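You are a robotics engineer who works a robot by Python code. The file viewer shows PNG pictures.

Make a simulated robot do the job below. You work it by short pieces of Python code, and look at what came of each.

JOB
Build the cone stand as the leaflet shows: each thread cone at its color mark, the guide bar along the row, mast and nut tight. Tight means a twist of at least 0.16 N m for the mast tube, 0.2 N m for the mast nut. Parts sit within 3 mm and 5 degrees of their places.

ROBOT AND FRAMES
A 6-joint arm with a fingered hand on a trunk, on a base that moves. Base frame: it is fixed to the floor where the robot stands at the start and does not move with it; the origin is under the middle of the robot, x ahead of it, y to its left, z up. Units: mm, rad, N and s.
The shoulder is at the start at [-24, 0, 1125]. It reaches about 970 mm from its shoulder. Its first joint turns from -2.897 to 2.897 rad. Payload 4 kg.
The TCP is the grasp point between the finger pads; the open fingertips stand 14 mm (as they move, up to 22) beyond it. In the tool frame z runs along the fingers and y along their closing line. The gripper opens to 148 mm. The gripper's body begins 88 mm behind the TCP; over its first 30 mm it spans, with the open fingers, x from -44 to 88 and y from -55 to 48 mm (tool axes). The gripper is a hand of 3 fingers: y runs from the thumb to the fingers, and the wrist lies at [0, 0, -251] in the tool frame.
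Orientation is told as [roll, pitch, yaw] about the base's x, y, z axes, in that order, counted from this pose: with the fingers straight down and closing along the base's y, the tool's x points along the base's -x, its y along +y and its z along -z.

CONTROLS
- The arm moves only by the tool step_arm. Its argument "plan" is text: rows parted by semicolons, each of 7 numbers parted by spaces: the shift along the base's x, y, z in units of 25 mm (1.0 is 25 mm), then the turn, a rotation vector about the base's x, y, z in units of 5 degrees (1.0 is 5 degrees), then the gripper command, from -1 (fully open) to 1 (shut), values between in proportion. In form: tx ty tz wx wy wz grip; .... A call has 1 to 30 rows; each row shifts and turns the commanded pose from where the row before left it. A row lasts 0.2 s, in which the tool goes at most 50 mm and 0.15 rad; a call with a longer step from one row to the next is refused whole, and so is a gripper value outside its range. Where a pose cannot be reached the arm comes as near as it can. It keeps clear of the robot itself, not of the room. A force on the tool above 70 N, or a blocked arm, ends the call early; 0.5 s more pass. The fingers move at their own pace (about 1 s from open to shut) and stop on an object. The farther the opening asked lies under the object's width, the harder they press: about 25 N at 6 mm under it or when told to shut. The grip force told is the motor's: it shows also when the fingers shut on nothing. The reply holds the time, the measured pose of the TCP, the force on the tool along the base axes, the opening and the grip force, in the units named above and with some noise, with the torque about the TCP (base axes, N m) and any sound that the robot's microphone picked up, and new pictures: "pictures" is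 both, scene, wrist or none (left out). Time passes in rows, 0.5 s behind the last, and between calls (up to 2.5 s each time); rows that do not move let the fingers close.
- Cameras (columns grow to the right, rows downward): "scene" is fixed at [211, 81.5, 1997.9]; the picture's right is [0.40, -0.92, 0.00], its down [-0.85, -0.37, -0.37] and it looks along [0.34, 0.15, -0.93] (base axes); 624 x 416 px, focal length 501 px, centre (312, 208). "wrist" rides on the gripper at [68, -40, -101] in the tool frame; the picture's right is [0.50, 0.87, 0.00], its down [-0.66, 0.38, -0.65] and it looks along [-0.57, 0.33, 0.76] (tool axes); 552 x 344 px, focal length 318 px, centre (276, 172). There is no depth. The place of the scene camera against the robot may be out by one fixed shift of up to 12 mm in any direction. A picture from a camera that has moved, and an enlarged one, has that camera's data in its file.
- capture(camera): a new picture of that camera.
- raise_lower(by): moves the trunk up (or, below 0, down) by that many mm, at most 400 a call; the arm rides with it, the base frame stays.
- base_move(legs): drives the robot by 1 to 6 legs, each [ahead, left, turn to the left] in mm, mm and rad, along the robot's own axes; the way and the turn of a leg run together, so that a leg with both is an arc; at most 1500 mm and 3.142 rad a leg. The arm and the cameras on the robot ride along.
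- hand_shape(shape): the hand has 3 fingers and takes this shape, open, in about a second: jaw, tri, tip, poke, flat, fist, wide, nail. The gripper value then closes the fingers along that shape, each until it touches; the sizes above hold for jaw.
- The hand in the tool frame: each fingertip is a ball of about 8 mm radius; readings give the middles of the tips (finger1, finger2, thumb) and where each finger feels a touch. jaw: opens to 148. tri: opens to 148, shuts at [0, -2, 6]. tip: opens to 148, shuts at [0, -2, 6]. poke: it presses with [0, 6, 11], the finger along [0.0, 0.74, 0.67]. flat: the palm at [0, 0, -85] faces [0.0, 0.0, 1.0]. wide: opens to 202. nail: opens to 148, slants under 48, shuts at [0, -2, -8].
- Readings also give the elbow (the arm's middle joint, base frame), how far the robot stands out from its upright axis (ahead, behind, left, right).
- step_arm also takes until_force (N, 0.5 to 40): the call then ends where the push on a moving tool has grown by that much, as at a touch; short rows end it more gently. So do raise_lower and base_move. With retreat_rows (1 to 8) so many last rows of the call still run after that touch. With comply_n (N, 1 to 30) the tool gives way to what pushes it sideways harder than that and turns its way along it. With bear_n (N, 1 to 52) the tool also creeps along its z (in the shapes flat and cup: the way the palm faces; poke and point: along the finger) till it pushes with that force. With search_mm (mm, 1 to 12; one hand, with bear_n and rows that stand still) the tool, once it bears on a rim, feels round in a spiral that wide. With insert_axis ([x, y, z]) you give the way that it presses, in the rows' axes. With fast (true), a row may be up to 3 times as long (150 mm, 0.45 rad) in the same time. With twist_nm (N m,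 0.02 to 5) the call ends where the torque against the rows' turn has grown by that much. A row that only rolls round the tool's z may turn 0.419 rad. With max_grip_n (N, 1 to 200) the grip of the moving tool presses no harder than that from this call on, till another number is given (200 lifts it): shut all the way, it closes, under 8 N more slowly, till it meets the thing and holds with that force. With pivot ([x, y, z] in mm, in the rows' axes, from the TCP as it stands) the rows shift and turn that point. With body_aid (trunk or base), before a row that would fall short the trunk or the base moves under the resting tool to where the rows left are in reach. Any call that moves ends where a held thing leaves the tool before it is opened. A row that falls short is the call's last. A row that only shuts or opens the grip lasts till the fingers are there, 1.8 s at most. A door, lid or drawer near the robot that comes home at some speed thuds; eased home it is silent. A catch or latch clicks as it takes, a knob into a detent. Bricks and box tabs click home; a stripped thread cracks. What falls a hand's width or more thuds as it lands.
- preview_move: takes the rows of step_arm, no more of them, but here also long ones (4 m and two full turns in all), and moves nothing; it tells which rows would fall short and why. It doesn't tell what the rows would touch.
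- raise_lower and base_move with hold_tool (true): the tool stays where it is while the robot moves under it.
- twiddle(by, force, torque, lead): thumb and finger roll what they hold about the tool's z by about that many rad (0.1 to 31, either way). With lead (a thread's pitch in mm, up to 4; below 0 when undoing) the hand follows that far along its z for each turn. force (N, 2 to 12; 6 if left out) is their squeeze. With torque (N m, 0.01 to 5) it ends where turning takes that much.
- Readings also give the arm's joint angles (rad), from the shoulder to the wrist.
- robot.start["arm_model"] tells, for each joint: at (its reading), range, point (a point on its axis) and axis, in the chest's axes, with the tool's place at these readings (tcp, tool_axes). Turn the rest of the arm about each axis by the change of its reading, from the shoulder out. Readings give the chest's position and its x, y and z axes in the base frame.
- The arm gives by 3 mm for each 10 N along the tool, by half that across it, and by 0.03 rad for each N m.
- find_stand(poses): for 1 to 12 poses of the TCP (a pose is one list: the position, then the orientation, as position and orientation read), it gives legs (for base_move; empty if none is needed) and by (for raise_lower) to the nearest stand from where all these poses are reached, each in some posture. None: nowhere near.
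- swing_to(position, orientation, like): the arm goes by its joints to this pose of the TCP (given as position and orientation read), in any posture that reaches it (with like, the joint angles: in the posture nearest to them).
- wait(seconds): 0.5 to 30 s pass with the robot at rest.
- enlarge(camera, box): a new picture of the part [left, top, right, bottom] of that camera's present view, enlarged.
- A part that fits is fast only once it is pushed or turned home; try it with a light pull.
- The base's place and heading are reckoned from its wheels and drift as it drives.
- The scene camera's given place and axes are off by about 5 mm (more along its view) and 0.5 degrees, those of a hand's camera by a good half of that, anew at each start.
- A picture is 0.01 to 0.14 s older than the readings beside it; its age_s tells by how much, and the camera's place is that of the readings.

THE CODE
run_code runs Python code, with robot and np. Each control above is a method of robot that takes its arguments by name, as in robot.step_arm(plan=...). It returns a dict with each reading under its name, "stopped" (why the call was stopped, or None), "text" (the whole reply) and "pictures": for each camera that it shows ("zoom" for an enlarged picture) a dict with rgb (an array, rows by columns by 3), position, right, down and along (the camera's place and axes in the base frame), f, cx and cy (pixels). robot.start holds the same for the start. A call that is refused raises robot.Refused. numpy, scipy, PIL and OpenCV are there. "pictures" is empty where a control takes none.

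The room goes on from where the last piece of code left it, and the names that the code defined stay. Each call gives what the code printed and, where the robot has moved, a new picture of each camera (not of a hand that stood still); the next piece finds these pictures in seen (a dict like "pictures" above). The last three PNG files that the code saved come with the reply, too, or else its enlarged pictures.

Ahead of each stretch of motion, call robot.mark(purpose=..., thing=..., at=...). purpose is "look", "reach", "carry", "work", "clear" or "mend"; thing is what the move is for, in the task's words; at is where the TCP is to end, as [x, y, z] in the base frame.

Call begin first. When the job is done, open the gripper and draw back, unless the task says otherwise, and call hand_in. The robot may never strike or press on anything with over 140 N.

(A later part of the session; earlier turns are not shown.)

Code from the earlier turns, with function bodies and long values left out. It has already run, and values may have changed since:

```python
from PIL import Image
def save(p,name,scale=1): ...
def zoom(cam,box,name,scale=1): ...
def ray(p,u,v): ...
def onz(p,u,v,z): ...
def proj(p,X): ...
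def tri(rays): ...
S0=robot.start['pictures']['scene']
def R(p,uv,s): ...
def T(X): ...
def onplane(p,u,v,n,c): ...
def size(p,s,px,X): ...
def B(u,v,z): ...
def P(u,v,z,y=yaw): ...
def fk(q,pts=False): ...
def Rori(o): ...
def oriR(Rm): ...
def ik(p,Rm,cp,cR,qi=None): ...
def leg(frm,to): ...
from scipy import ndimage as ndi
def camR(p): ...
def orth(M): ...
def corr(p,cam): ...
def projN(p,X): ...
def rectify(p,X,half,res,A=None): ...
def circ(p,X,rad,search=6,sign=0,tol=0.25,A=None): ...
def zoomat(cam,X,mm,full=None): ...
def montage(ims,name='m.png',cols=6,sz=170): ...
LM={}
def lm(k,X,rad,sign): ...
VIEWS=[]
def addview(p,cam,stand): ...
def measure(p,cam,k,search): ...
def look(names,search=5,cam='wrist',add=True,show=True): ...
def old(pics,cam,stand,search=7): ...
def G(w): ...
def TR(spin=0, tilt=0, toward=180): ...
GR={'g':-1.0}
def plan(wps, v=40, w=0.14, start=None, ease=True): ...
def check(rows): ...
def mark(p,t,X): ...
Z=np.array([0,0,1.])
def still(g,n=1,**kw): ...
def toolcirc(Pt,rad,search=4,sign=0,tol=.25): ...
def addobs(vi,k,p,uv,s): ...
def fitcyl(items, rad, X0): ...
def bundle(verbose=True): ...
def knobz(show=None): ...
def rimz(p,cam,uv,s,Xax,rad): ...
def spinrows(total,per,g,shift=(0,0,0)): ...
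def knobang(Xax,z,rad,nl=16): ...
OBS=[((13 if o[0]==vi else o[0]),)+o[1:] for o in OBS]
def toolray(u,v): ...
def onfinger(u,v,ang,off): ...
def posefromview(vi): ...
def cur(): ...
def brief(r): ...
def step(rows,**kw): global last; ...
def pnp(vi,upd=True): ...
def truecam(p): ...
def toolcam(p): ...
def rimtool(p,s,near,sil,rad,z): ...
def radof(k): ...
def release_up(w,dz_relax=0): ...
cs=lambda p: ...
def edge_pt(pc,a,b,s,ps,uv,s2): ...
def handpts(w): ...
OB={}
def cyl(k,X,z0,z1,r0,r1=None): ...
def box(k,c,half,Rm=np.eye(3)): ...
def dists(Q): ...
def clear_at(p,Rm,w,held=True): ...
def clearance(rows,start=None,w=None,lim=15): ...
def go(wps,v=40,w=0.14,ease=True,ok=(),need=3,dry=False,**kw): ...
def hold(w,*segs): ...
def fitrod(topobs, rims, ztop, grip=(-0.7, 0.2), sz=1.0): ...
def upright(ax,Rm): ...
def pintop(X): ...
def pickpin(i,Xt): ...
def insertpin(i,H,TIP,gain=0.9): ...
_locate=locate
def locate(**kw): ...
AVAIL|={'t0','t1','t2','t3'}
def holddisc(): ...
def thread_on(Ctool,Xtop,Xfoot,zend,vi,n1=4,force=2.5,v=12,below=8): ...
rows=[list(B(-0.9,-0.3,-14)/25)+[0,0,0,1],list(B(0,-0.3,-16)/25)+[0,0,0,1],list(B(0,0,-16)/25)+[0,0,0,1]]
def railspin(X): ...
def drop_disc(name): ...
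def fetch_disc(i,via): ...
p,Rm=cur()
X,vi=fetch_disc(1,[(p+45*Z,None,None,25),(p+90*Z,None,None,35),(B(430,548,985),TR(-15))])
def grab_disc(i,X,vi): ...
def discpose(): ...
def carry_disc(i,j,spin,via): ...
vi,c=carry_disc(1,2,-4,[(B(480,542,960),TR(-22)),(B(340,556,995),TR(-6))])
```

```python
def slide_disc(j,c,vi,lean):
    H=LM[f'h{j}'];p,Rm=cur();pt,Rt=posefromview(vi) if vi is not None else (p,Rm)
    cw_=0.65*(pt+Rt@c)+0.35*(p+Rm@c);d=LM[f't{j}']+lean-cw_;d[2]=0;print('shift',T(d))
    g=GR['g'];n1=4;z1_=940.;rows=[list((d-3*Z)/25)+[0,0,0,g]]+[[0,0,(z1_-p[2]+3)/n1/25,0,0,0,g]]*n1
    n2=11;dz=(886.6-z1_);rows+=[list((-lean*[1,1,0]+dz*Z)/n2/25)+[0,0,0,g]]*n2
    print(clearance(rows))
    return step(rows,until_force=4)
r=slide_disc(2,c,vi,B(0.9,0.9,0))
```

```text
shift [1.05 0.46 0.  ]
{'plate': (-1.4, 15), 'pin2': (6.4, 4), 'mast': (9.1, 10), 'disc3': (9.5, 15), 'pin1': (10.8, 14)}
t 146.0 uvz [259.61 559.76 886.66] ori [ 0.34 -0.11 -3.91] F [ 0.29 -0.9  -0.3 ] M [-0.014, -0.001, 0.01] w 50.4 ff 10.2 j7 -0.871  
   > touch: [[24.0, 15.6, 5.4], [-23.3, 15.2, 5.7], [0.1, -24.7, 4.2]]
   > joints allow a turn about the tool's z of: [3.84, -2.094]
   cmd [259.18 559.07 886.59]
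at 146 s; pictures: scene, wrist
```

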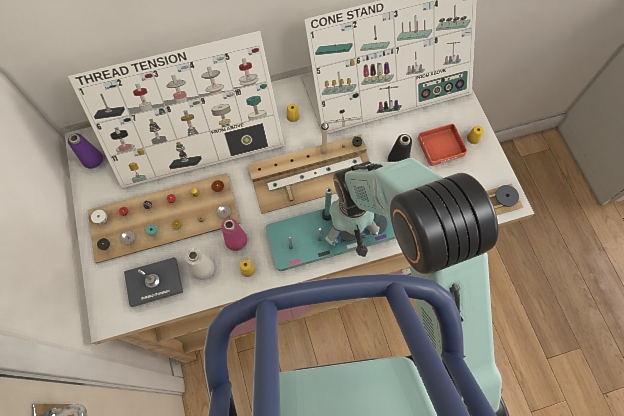

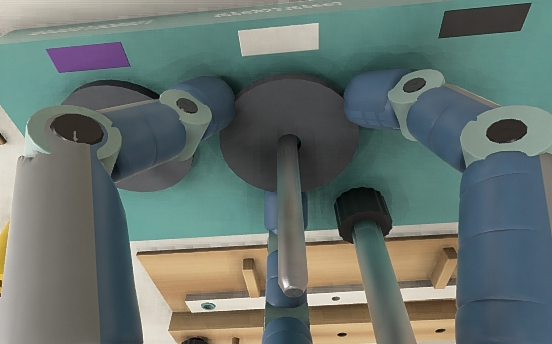

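```python
drop_disc('disc 2');p,Rm=cur()
X,vi=fetch_disc(2,[(p+45*Z,None,None,25),(p+90*Z,None,None,35),(B(340,552,990),TR(-8)),(B(500,545,985),TR(-20))])
cyl('disc2',LM['h2'],872,876,27.7)
grab_disc(2,X,vi)
vi,c=carry_disc(2,1,4,[(B(545,540,960),TR(-20)),(B(340,525,998),TR(-5)),(B(224,515,1000),TR(2)),(B(186,530,997),TR(4))])
```

```text
t 146.9 uvz [259.91 559.24 886.56] ori [ 0.34 -0.11 -3.91] F [-0.1  -0.44  0.6 ] M [-0.008, 0.006, 0.0] w 64.4 ff 0.0 j7 -0.871  
   > joints allow a turn about the tool's z of: [3.84, -2.094]
   cmd [259.18 559.07 887.59]
17 rows; near: {'plate': (4.6, 0), 'mast': (9.1, 0), 'disc3': (9.4, 0), 'pin1': (10.2, 0)}
t 150.6 uvz [584.74 540.6  883.17] ori [  0.17   0.23 -27.  ] F [ 0.22 -0.05  0.5 ] M [-0.021, -0.009, 0.03] w 67.8 ff 0.1 j7 -1.302  
   > joints allow a turn about the tool's z of: [4.189, -1.571]
   cmd [585.22 539.93 883.82]
view 33 ['d2', 'd3']
pnp [585.17 539.99 883.77] minus cmd [-0.05  0.06 -0.05] rot [0.   0.25 0.27] res [0.01, 0.02]
t 151.7 uvz [584.42 541.46 870.09] ori [  0.17   0.23 -27.  ] F [-0.74  0.36  0.2 ] M [-0.031, 0.026, 0.0] w 67.3 ff 0.0 j7 -1.307  
   > joints allow a turn about the tool's z of: [4.189, -1.571]
   cmd [585.25 539.9  871.33]
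t 153.1 uvz [584.39 541.49 870.19] ori [  0.17   0.23 -27.  ] F [ 0.01 -0.14 -0.2 ] M [0.028, 0.003, 0.03] w 52.4 ff 9.5 j7 -1.307  
   > mean force: [0.06, -0.03, -0.04]
   > touch: [[24.1, 14.0, 4.7], [-23.4, 14.2, 5.2], [-0.4, -27.1, 5.2]]
   > joints allow a turn about the tool's z of: [4.189, -1.571]
   cmd [585.25 539.9  871.33]
17 rows; near: {'table': (5.3, 0), 'pin1': (12.0, 16)}
t 156.9 uvz [188.99 557.73 959.11] ori [0.46 0.06 4.  ] F [0.33 0.24 0.4 ] M [0.045, -0.024, 0.04] w 51.7 ff 10.3 j7 -0.824  
   > touch: [[23.4, 14.1, 5.1], [-22.9, 14.3, 4.6], [0.3, -26.5, 5.5]]
   > joints allow a turn about the tool's z of: [3.84, -2.094]
   cmd [189.11 558.33 960.54]
view 34 ['bc', 'b1']
pnp [189.4  558.22 958.95] minus cmd [ 0.29 -0.11 -1.59] rot [0.13 0.43 0.04] res [0.04, 0.04]
hole [-0.53  0.14  2.8 ] 5.01 0.014
at 157 s; pictures: scene, wrist, m.png
```

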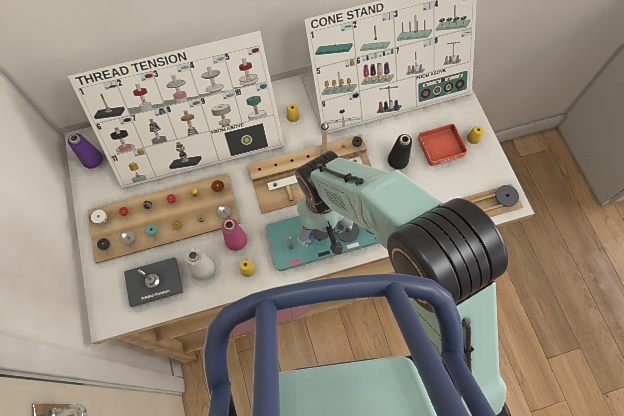

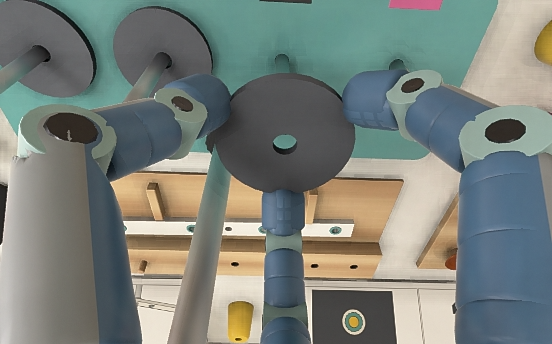

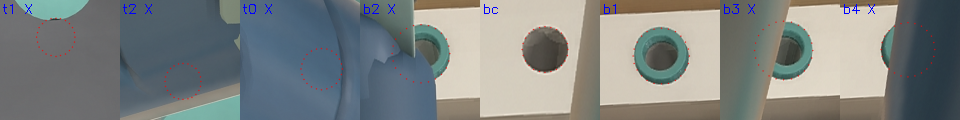

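```python
r=slide_disc(1,np.array([0.1,-0.2,7]),vi,B(0.5,0.2,0))
print(T(cur()[0]))
```

```text
shift [0.2  0.43 0.  ]
{'plate': (-1.4, 15), 'disc2': (5.9, 15), 'pin1': (7.0, 2), 'mast': (8.1, 7), 'pin2': (12.1, 12), 'knob': (14.1, 15)}
t 160.5 uvz [190.38 558.38 885.69] ori [0.46 0.06 4.  ] F [-0.85 -0.08  1.5 ] M [-0.028, -0.003, 0.0] w 52.3 ff 10.6 j7 -0.817  
   > touch: [[24.7, 14.9, 6.1], [-22.9, 14.8, 5.3], [0.7, -26.1, 4.3]]
   > joints allow a turn about the tool's z of: [3.84, -2.094]
   cmd [188.82 558.56 886.59]
[188.82 558.56 886.59]
at 160 s; pictures: scene, wrist
```

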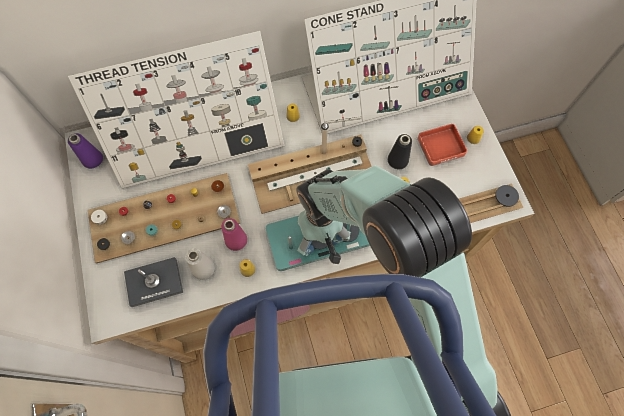

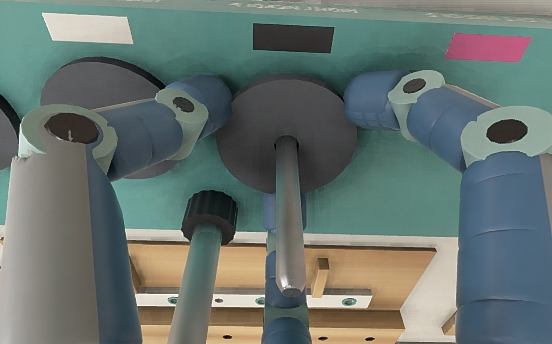

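```python
def locate(upd=False,show=True,**kw):
    vi=_locate(upd=upd,show=show,**kw)
    if vi is None and any(o[0]==len(VIEWS)-1 for o in OBS): vi=len(VIEWS)-1;pnp(vi,False)
    return vi
drop_disc('disc 3');p,Rm=cur()
X,vi=fetch_disc(3,[(p+45*Z,None,None,25),(p+88*Z,None,None,35),(B(192,525,992),TR(3)),(B(250,512,995),TR(0)),(B(580,540,985),TR(-18))])
cyl('disc1',LM['h1'],872,876,27.7)
grab_disc(3,X,vi)
vi,c=carry_disc(3,0,0,[(B(620,542,960),TR(-18)),(B(400,525,998),TR(-8)),(B(224,515,1000),TR(0)),(B(135,535,997),TR(0))])
```

```text
t 161.3 uvz [189.75 559.95 885.88] ori [0.52 0.06 4.  ] F [-0.72  0.86  0.3 ] M [0.001, -0.014, 0.0] w 60.9 ff 0.0 j7 -0.819  
   > joints allow a turn about the tool's z of: [3.84, -2.094]
   cmd [188.82 558.56 887.59]
21 rows; near: {'plate': (4.8, 0), 'disc2': (5.8, 0), 'mast': (8.4, 0), 'pin2': (11.7, 0), 'knob': (14.6, 0)}
t 165.8 uvz [663.35 544.92 882.  ] ori [  0.4   -0.06 -21.78] F [-0.38  0.32  0.2 ] M [0.042, 0.004, -0.03] w 65.8 ff 0.1 j7 -1.504  
   > joints allow a turn about the tool's z of: [4.363, -1.396]
   cmd [662.68 544.43 883.81]
view 35 ['d3']
too few marks
pnp [663.48 543.79 881.83] minus cmd [ 0.8  -0.64 -1.98] rot [0.39 0.22 0.16] res [0.01]
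t 166.8 uvz [663.46 546.04 871.12] ori [  0.4   -0.06 -21.78] F [-0.27  1.4  -0.2 ] M [0.012, 0.029, 0.04] w 65.8 ff 0.0 j7 -1.508  
   > joints allow a turn about the tool's z of: [4.538, -1.396]
   cmd [662.28 544.75 872.29]
t 168.1 uvz [663.52 545.82 871.22] ori [  0.4   -0.06 -21.78] F [ 0.52 -0.31  0.5 ] M [-0.021, -0.009, 0.0] w 49.2 ff 10.0 j7 -1.508  
   > mean force: [-0.15, -0.47, 0.14]
   > touch: [[23.6, 15.1, 6.1], [-23.2, 13.6, 6.4], [-0.3, -26.2, 6.1]]
   > joints allow a turn about the tool's z of: [4.538, -1.396]
   cmd [662.28 544.75 872.29]
21 rows; near: {'table': (6.2, 0), 'pin0': (12.0, 20)}
t 170.7 uvz [427.72 526.11 994.55] ori [-0.17 -0.29 -8.89] F [ 0.26 -0.47 -0.2 ] M [-0.022, 0.005, -0.02] w 26.5 ff 0.1 j7 -1.25 STOP stopped in row 11: the held thing left the tool; the commanded pose is now the measured one
   > joints allow a turn about the tool's z of: [4.189, -1.745]
   > heard: thud
   cmd [427.58 526.41 993.96]
view 36 ['b4', 'b2']
pnp [426.52 525.11 995.09] minus cmd [-1.05 -1.3   1.12] rot [ 0.03 -0.16  0.15] res [0.03, 0.03]
hole [ 3.38 -3.47  2.8 ] 4.26 0.075
at 171 s; pictures: scene, wrist, m.png
```

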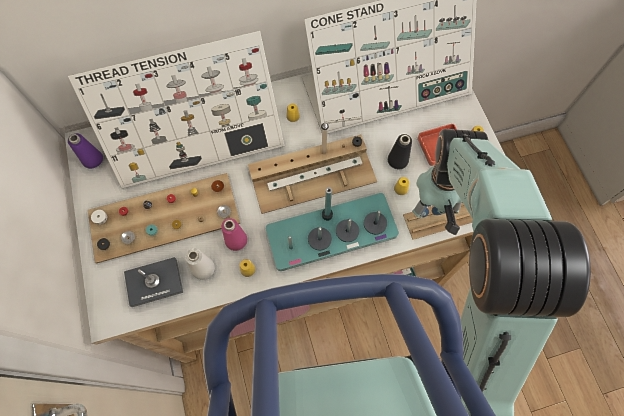

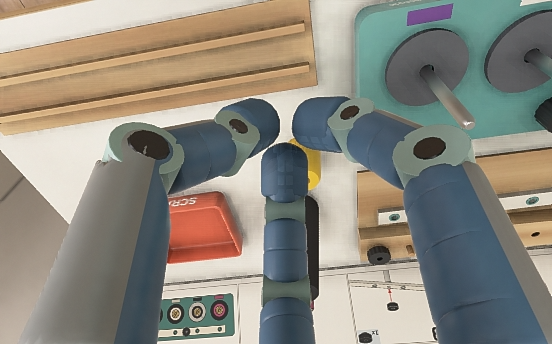

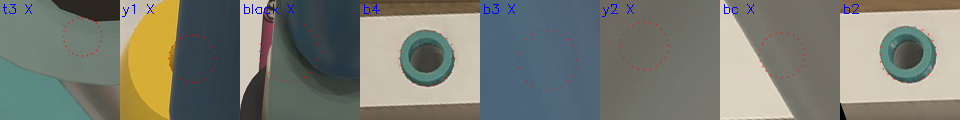

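```python
hold(0)
_=zoom('scene',[380,130,624,300],'a.png',2)
_=zoom('scene',[380,250,624,416],'b.png',2)
_=zoom('wrist',[0,0,552,344],'c.png',2)
```

```text
at 171 s; pictures: a.png, b.png, c.png
```

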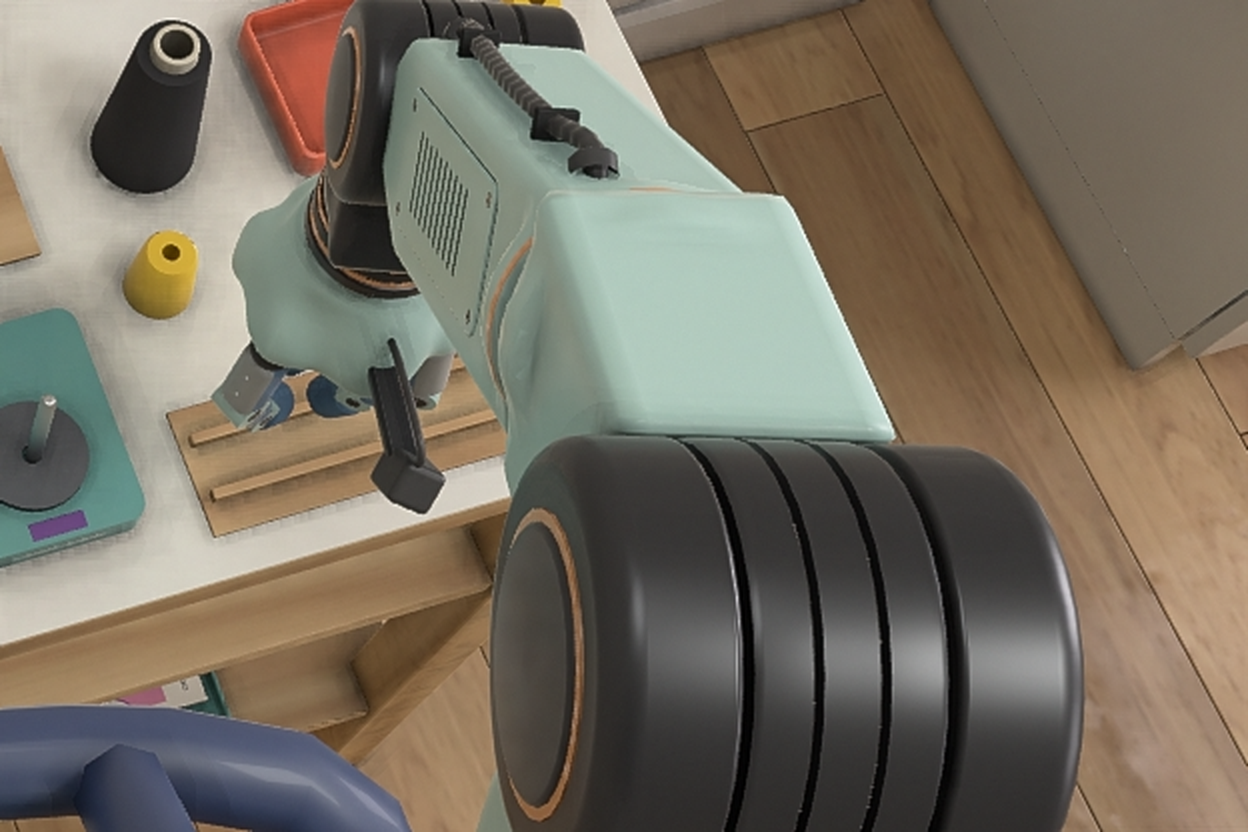

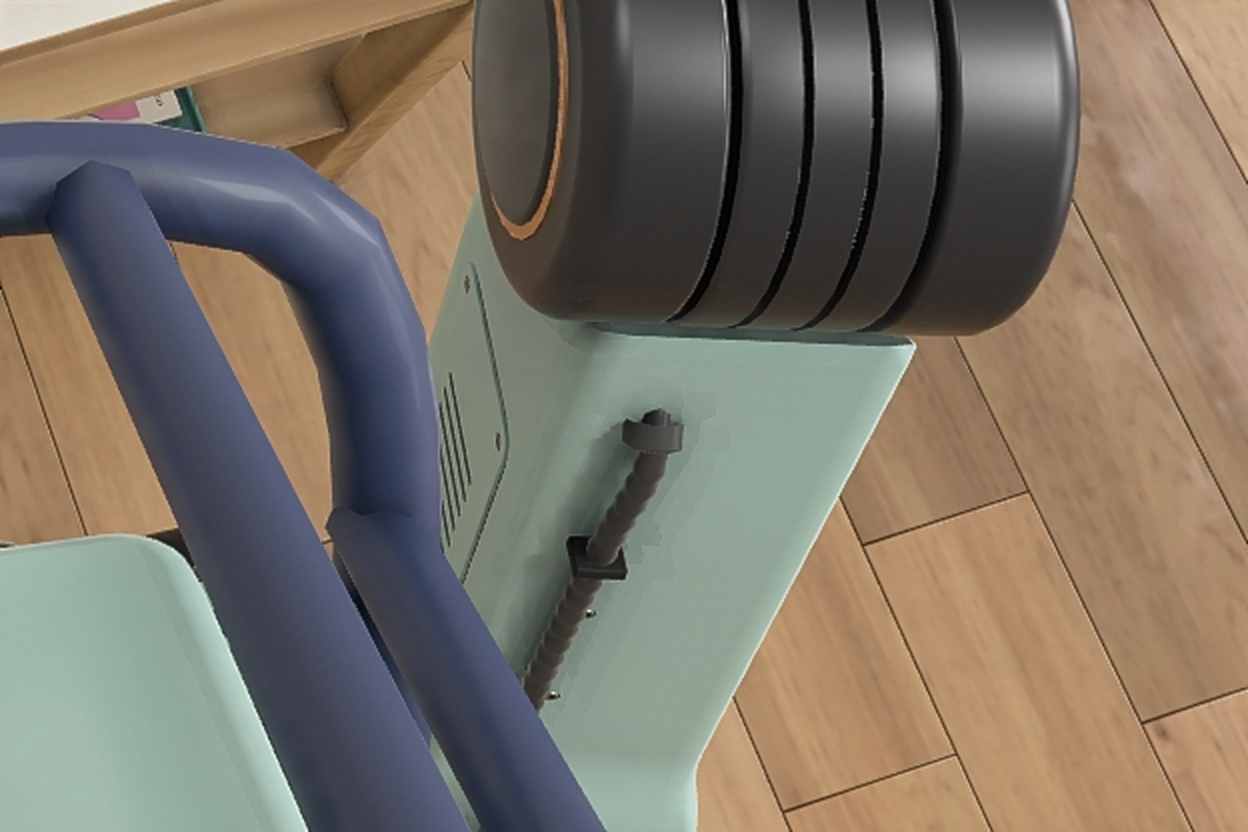

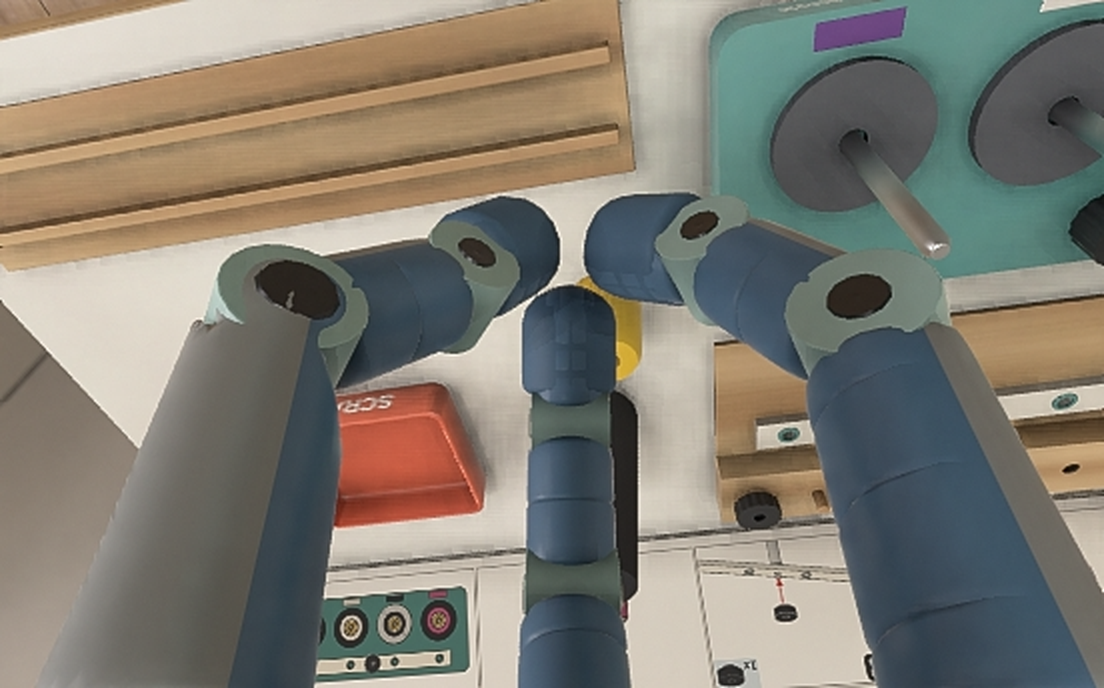

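```python
r=robot.wait(seconds=1.0);last=r;brief(r)
pnp(36,True)
mark('mend','disc 4',B(330,540,1075))
go([(B(330,540,1075),TR(-75),G(67))])
_=zoom('scene',[380,110,624,280],'a.png',2)
_=zoom('scene',[380,250,624,416],'b.png',2)
_=zoom('wrist',[0,0,552,344],'c.png',2)
```

```text
t 172.4 uvz [426.41 526.06 994.04] ori [-0.29 -0.4  -8.89] F [-0.06 -0.08  0.4 ] M [-0.012, -0.029, 0.02] w 0.0 ff 9.7 j7 -1.25  
   > mean force: [-0.01, -0.26, -0.09]
   cmd [427.58 526.41 993.96]
pnp [426.52 525.11 995.09] minus cmd [-1.05 -1.3   1.12] rot [ 0.03 -0.16  0.15] res [0.03, 0.03]
10 rows; near: {}
t 174.9 uvz [ 328.38  541.35 1074.18] ori [  0.29   0.06 -75.18] F [-0.15  0.91  0.1 ] M [0.006, 0.008, -0.01] w 66.4 ff 0.1 j7 0.182  
   > joints allow a turn about the tool's z of: [2.793, -3.142]
   cmd [ 329.99  540.   1075.01]
at 175 s; pictures: scene, wrist, a.png, b.png, c.png
```

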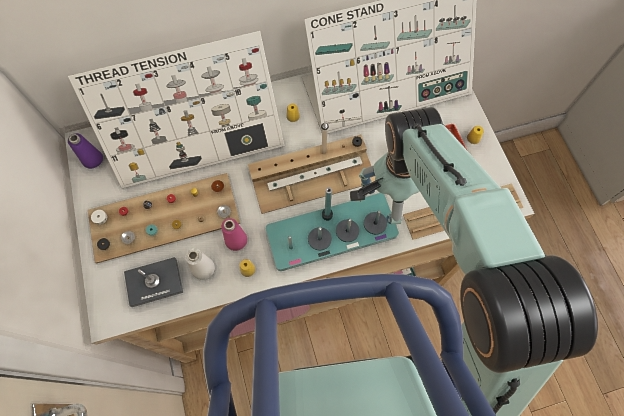

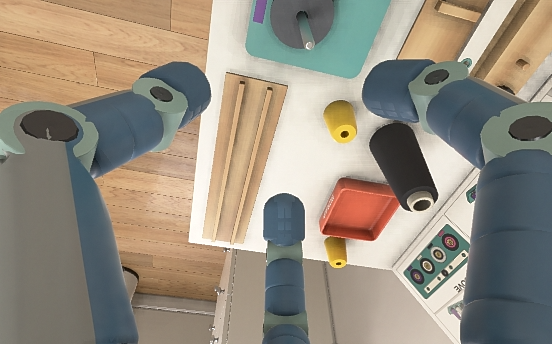

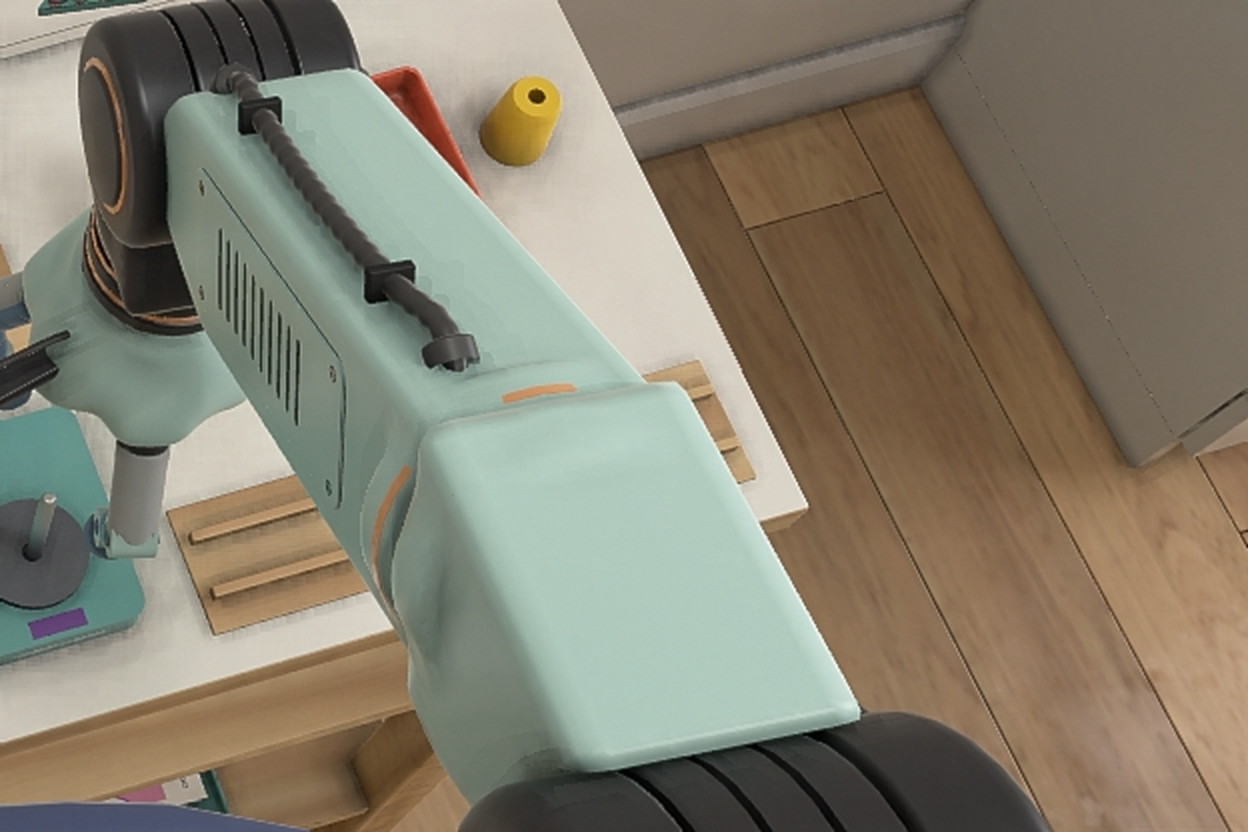

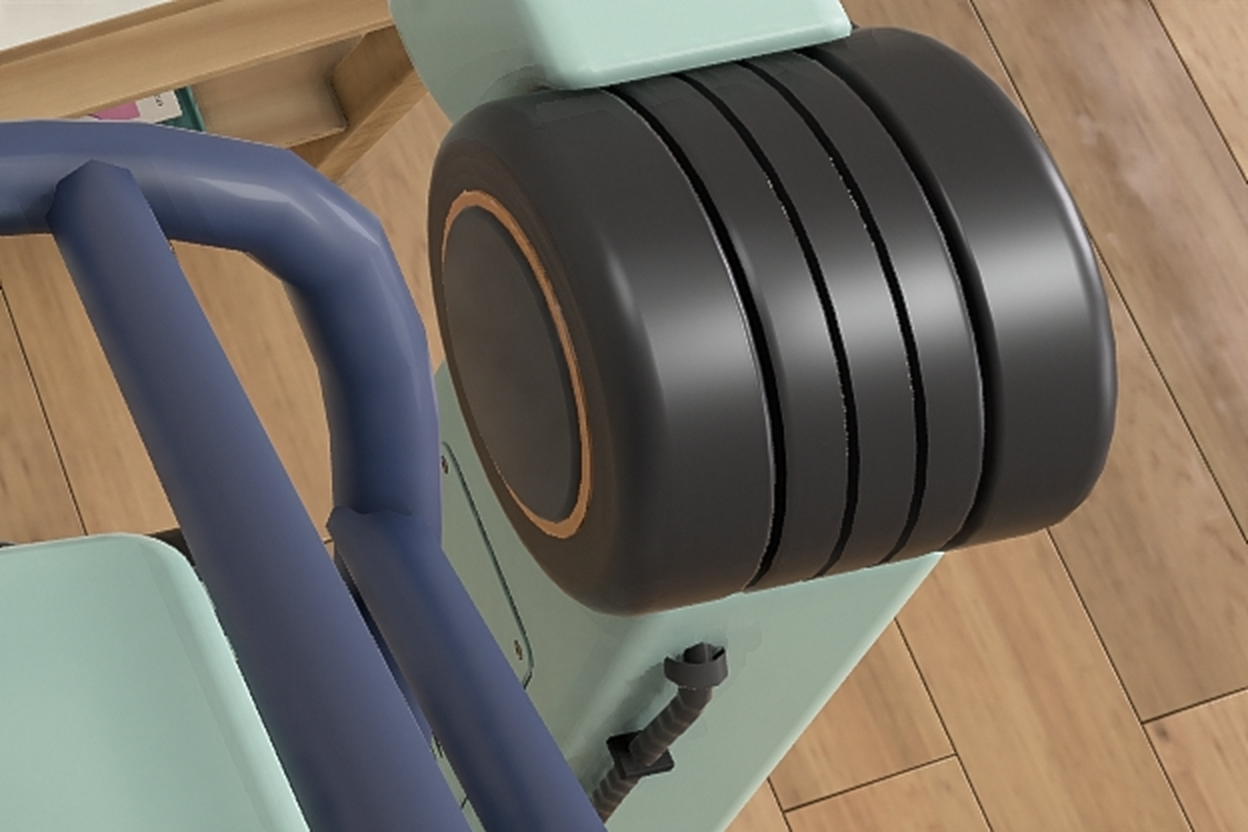

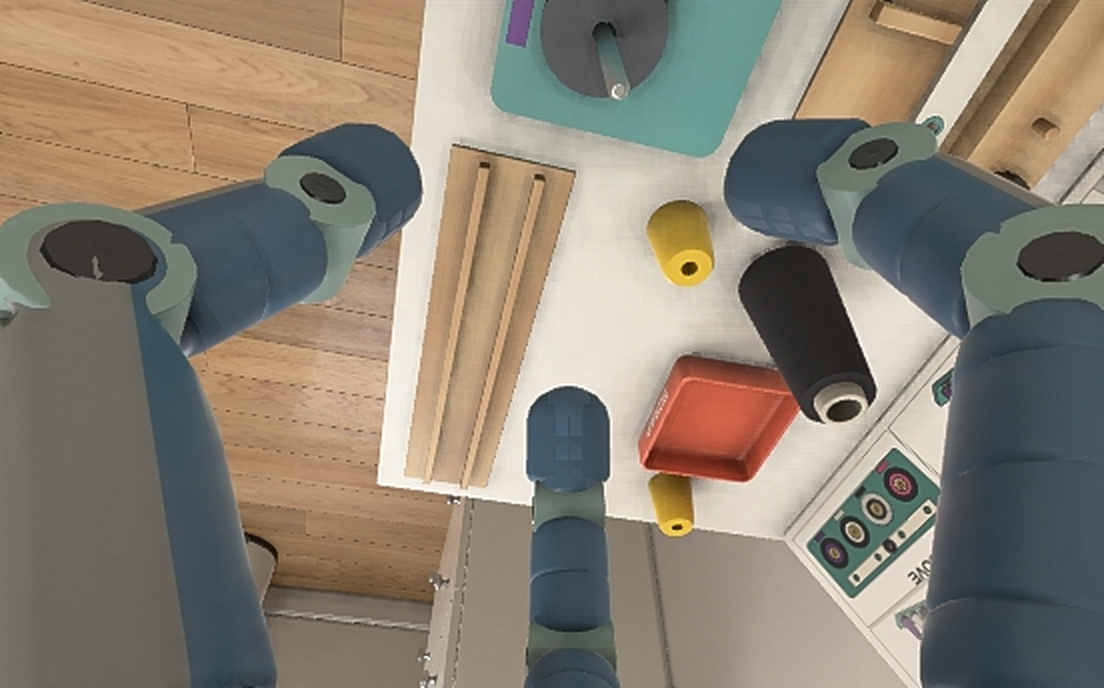

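```python
_=zoom('scene',[160,240,460,416],'a.png',2)
_=zoom('scene',[50,60,500,360],'b.png',2)
_=zoom('wrist',[90,170,330,320],'c.png',1.5)
```

```text
at 175 s; pictures: a.png, b.png, c.png
```

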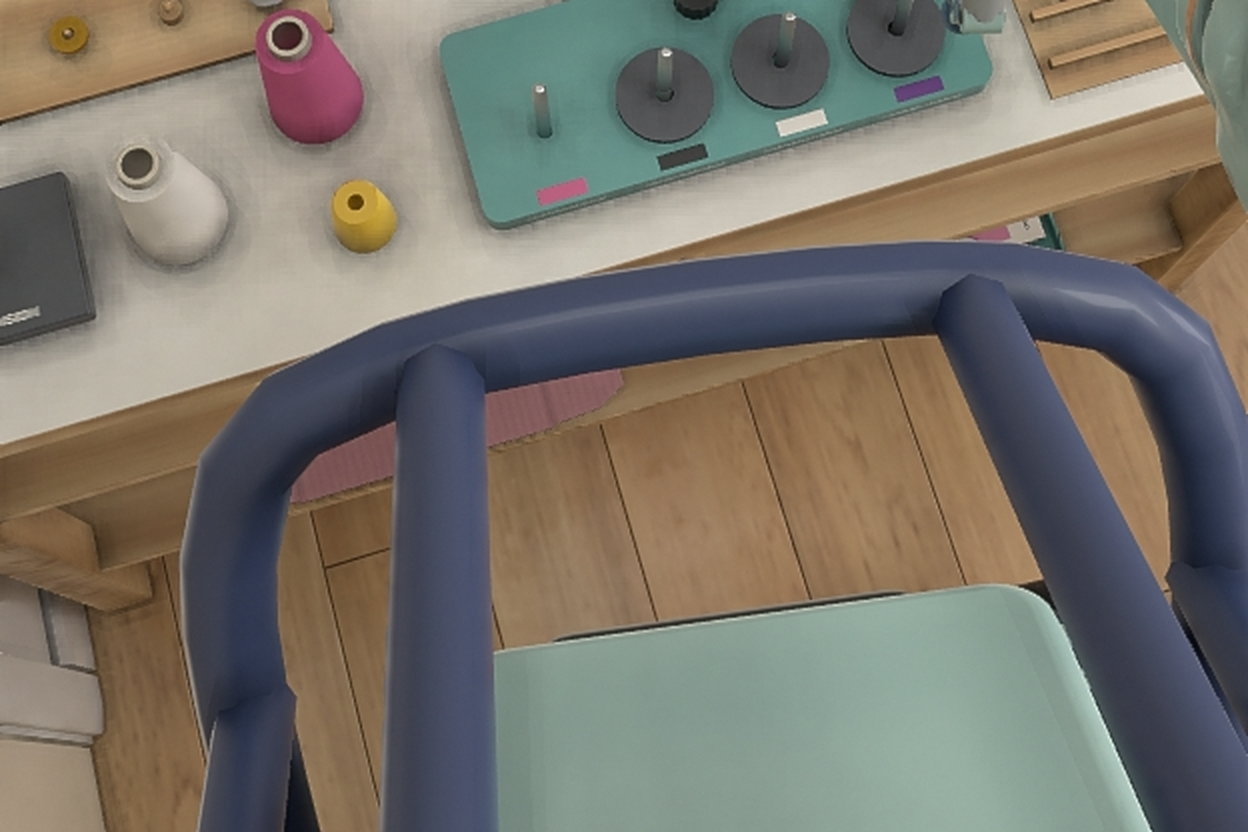

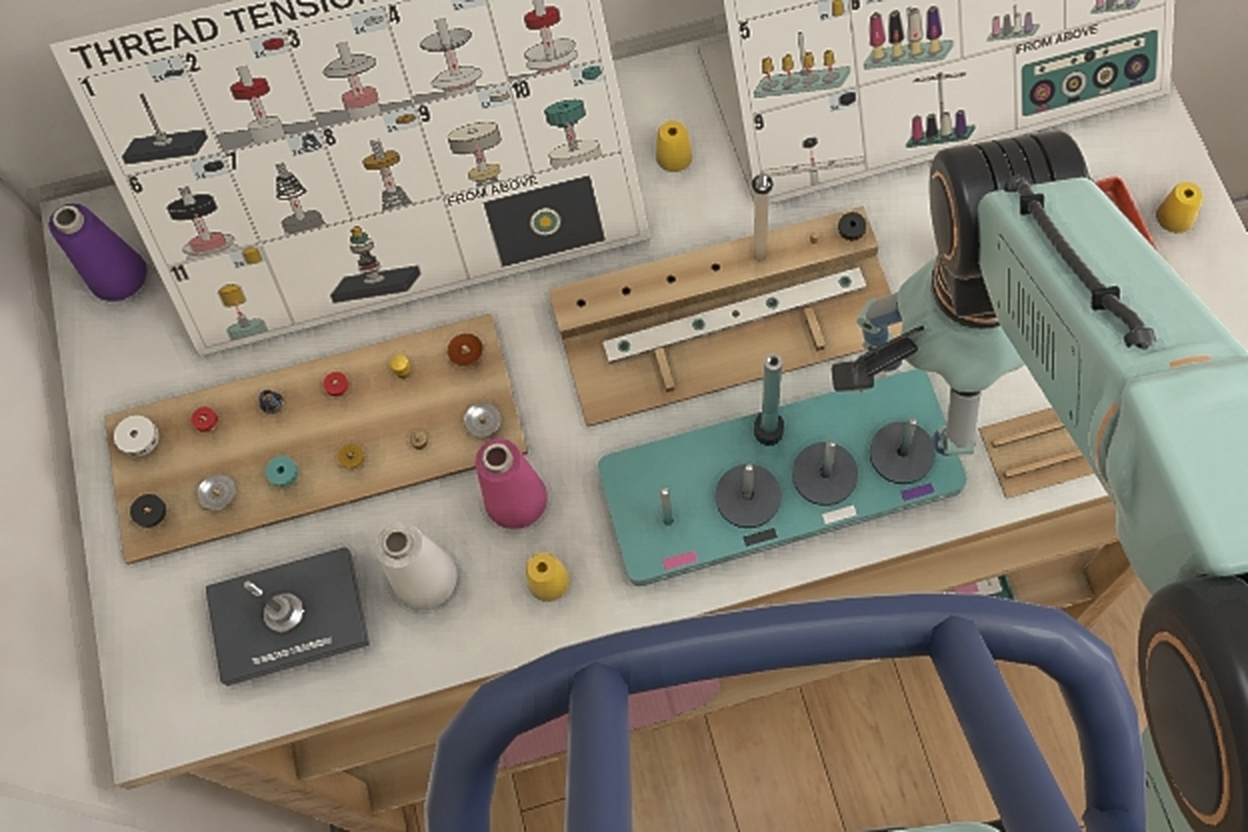

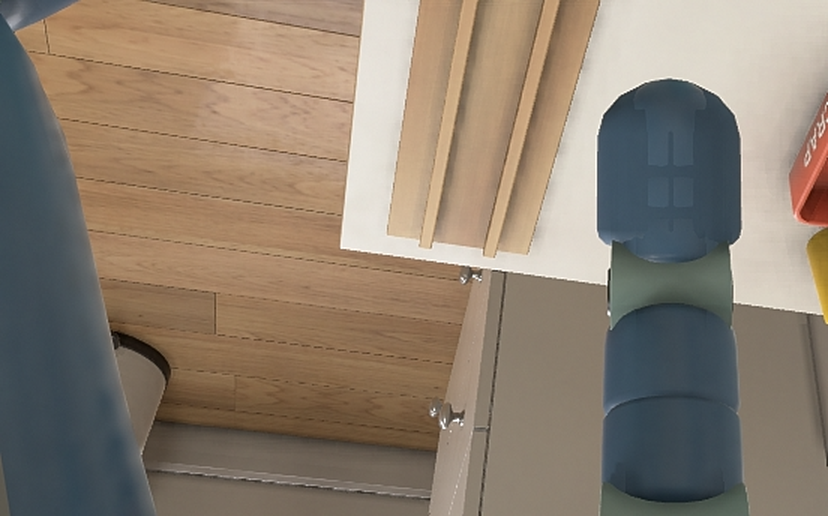

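```python
mark('mend','disc 4',B(520,370,1000))
go([(B(440,450,1060),TR(-82,20,-90),G(120)),(B(520,370,1000),TR(-90,41,-90),-1)])
print(last['joint angles'],last['stands out'])
_=zoom('wrist',[0,0,552,344],'c.png',2)
```

```text
8 rows; near: {}
t 176.9 uvz [519.62 369.71 998.18] ori [-23.43  34.61 -97.58] F [-0.69  0.58 -0.1 ] M [0.022, -0.005, 0.0] w 146.6 ff 0.0 j7 -0.808  
   > joints allow a turn about the tool's z of: [3.665, -2.094]
   cmd [ 520.  370. 1000.]
[1.049, 0.424, 0.0, 1.997, 0.445, 1.347, -0.808] [293.0, 278.0, 345.0, 446.0]
at 177 s; pictures: scene, wrist, c.png
```

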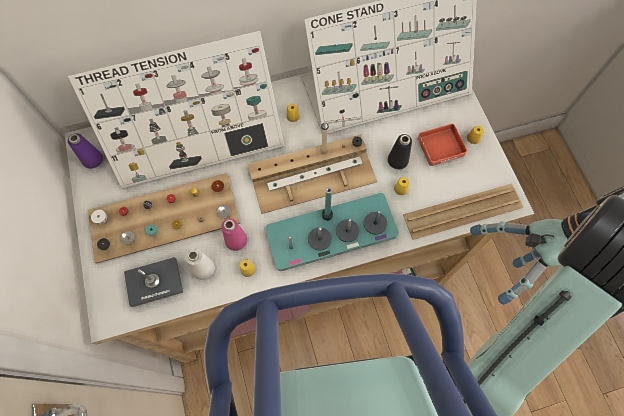

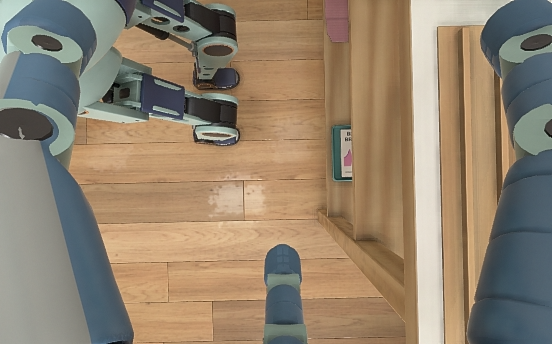

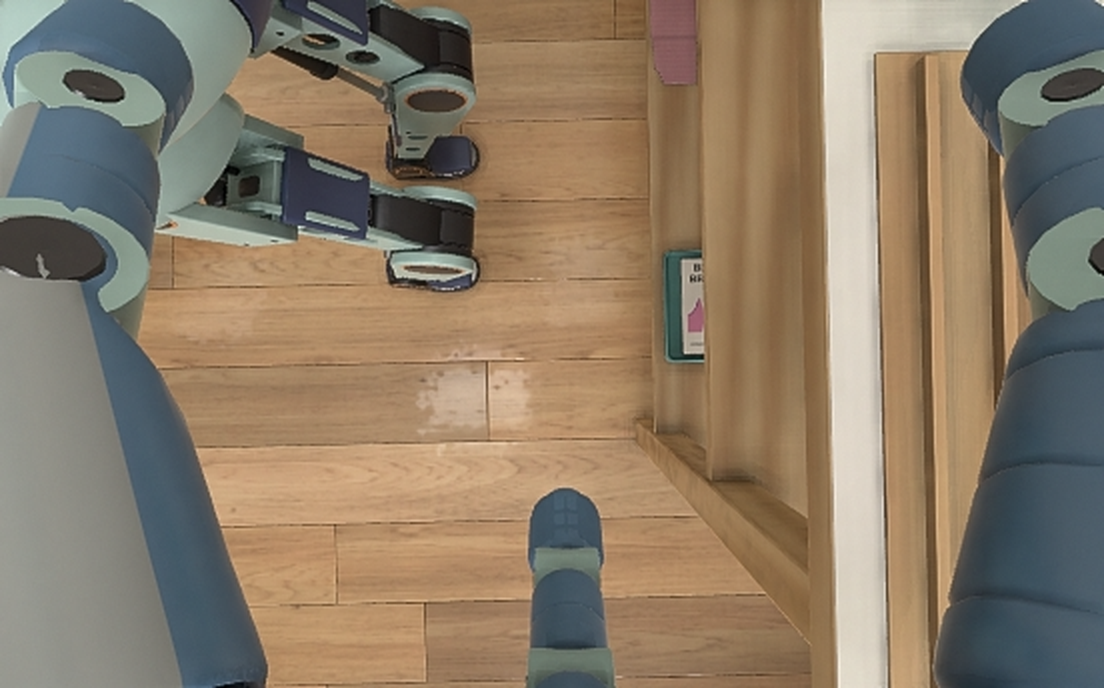

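```python
Sn=robot.capture(camera='scene')['pictures']['scene']
a=np.asarray(S0['rgb']).astype(float);b=np.asarray(Sn['rgb']).astype(float)
d=np.abs(ndi.gaussian_filter(a-b*a.mean()/b.mean(),(1,1,0))).sum(-1)
Image.fromarray(np.clip(d*2,0,255).astype(np.uint8)).resize((1248,832)).save('a.png')
_=zoom('scene',[400,150,624,330],'b.png',2)
_=zoom('wrist',[40,0,280,150],'c.png',2)
```

```text
at 177 s; pictures: a.png, b.png, c.png
```

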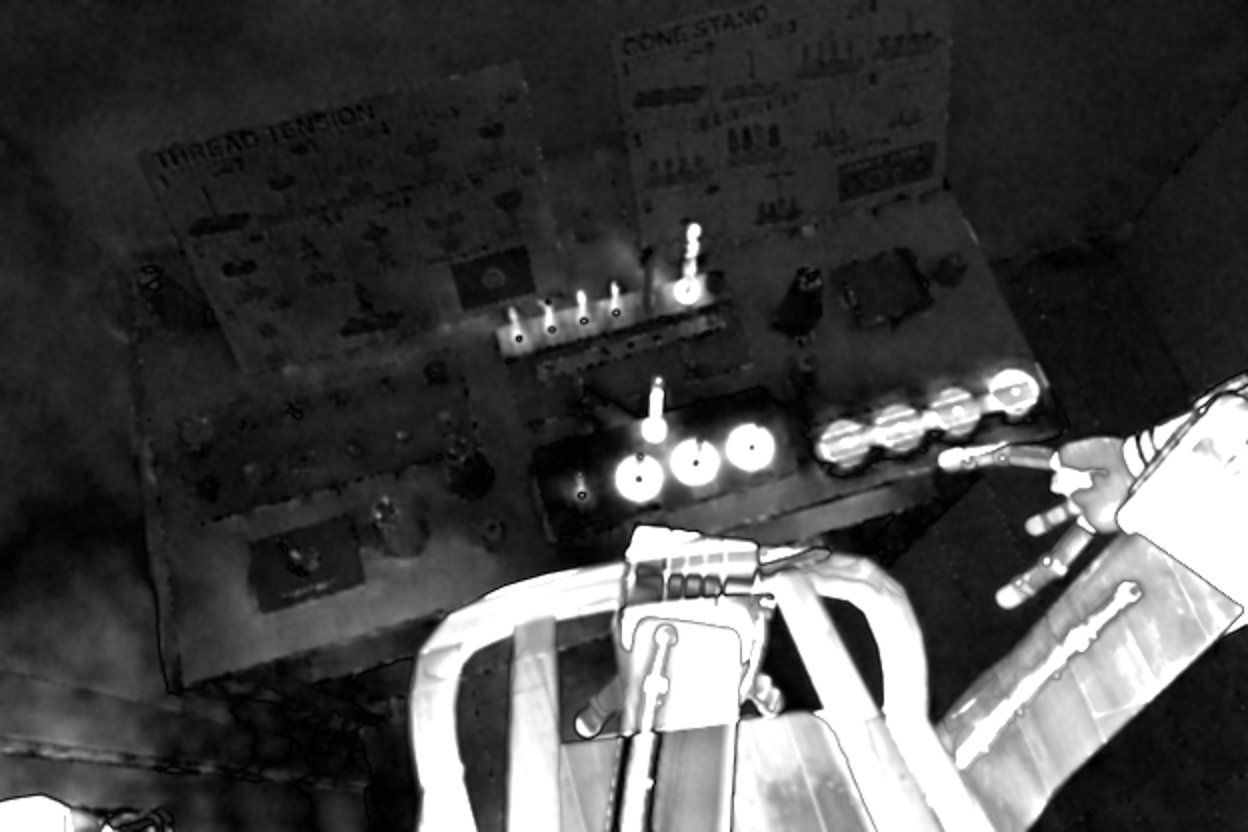

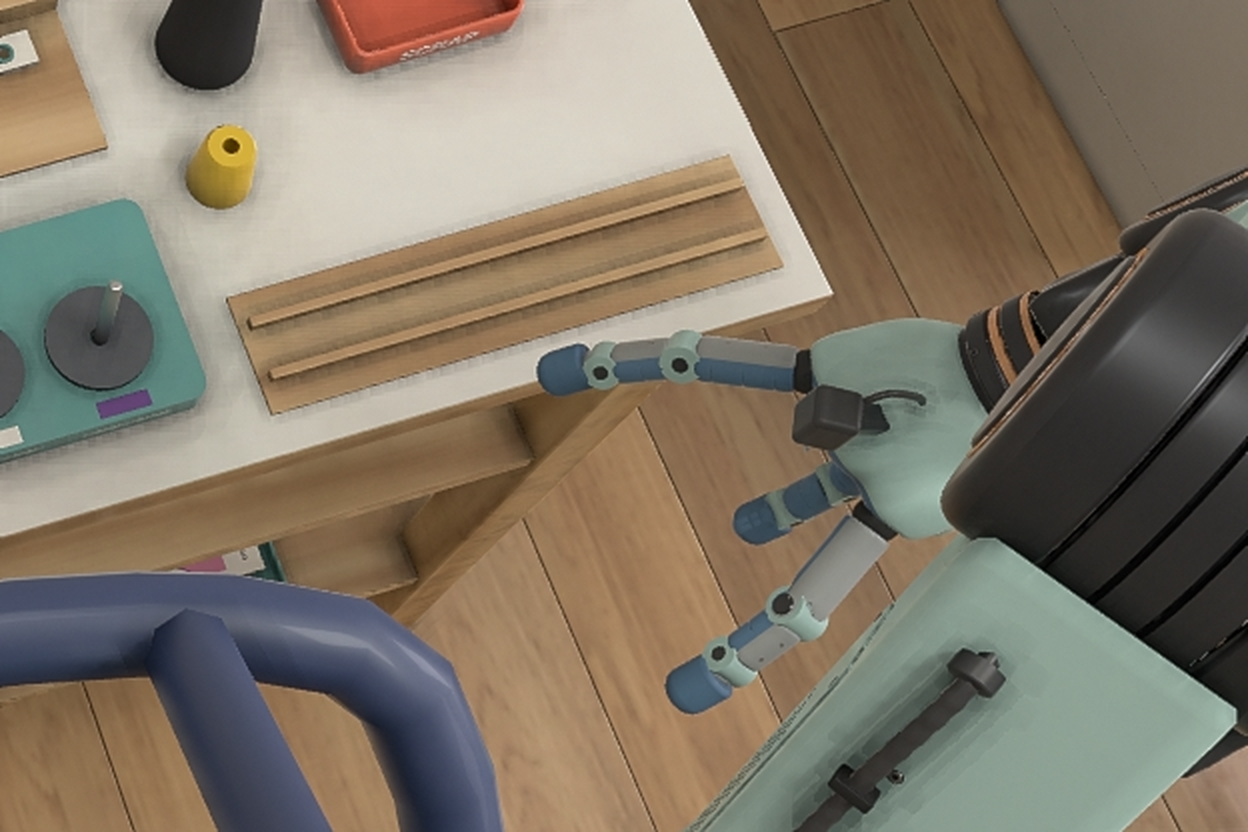

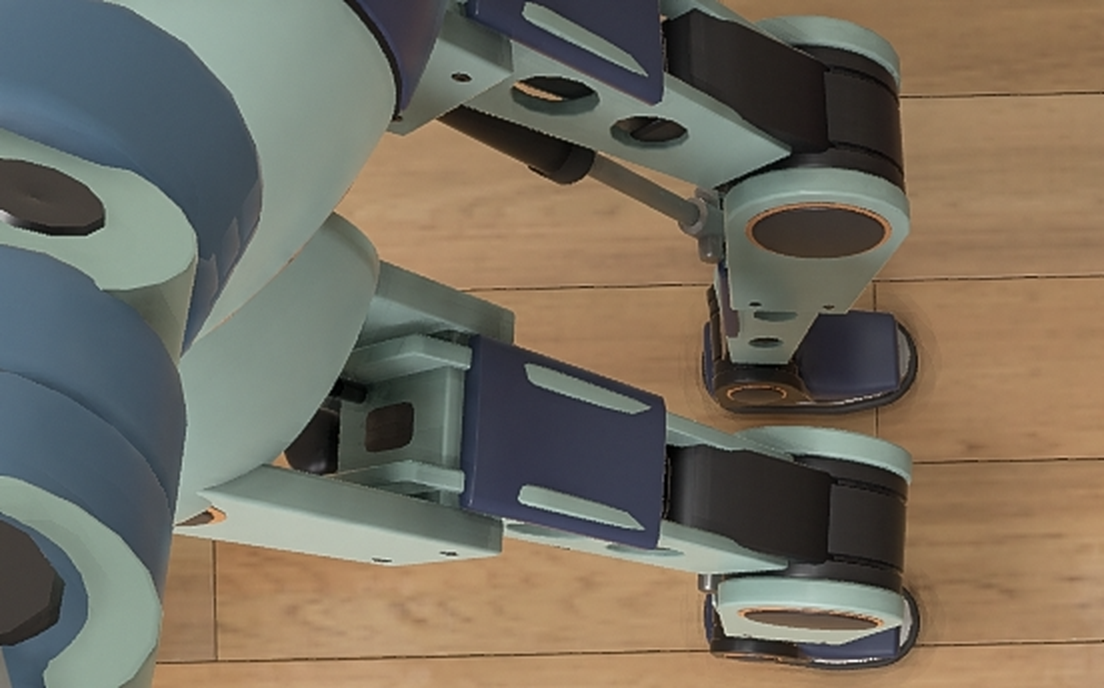

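```python
mark('mend','disc 4',B(640,250,1000))
go([(B(590,310,1000),TR(-150,15,-90)),(B(640,250,1000),TR(-215))])
print(last['joint angles'])
_=zoom('wrist',[0,0,552,344],'c.png',2)
```

```text
18 rows; near: {}
t 181.0 uvz [ 639.74  251.   1000.59] ori [ -0.06   0.11 145.06] F [-0.29  0.12 -0.3 ] M [0.039, 0.046, -0.01] w 147.0 ff 0.1 j7 1.271  
   > joints allow a turn about the tool's z of: [1.745, -4.189]
   cmd [ 640.  250. 1000.]
[1.293, 0.141, 0.0, 2.25, 0.195, 0.721, 1.271]
at 181 s; pictures: scene, wrist, c.png
```

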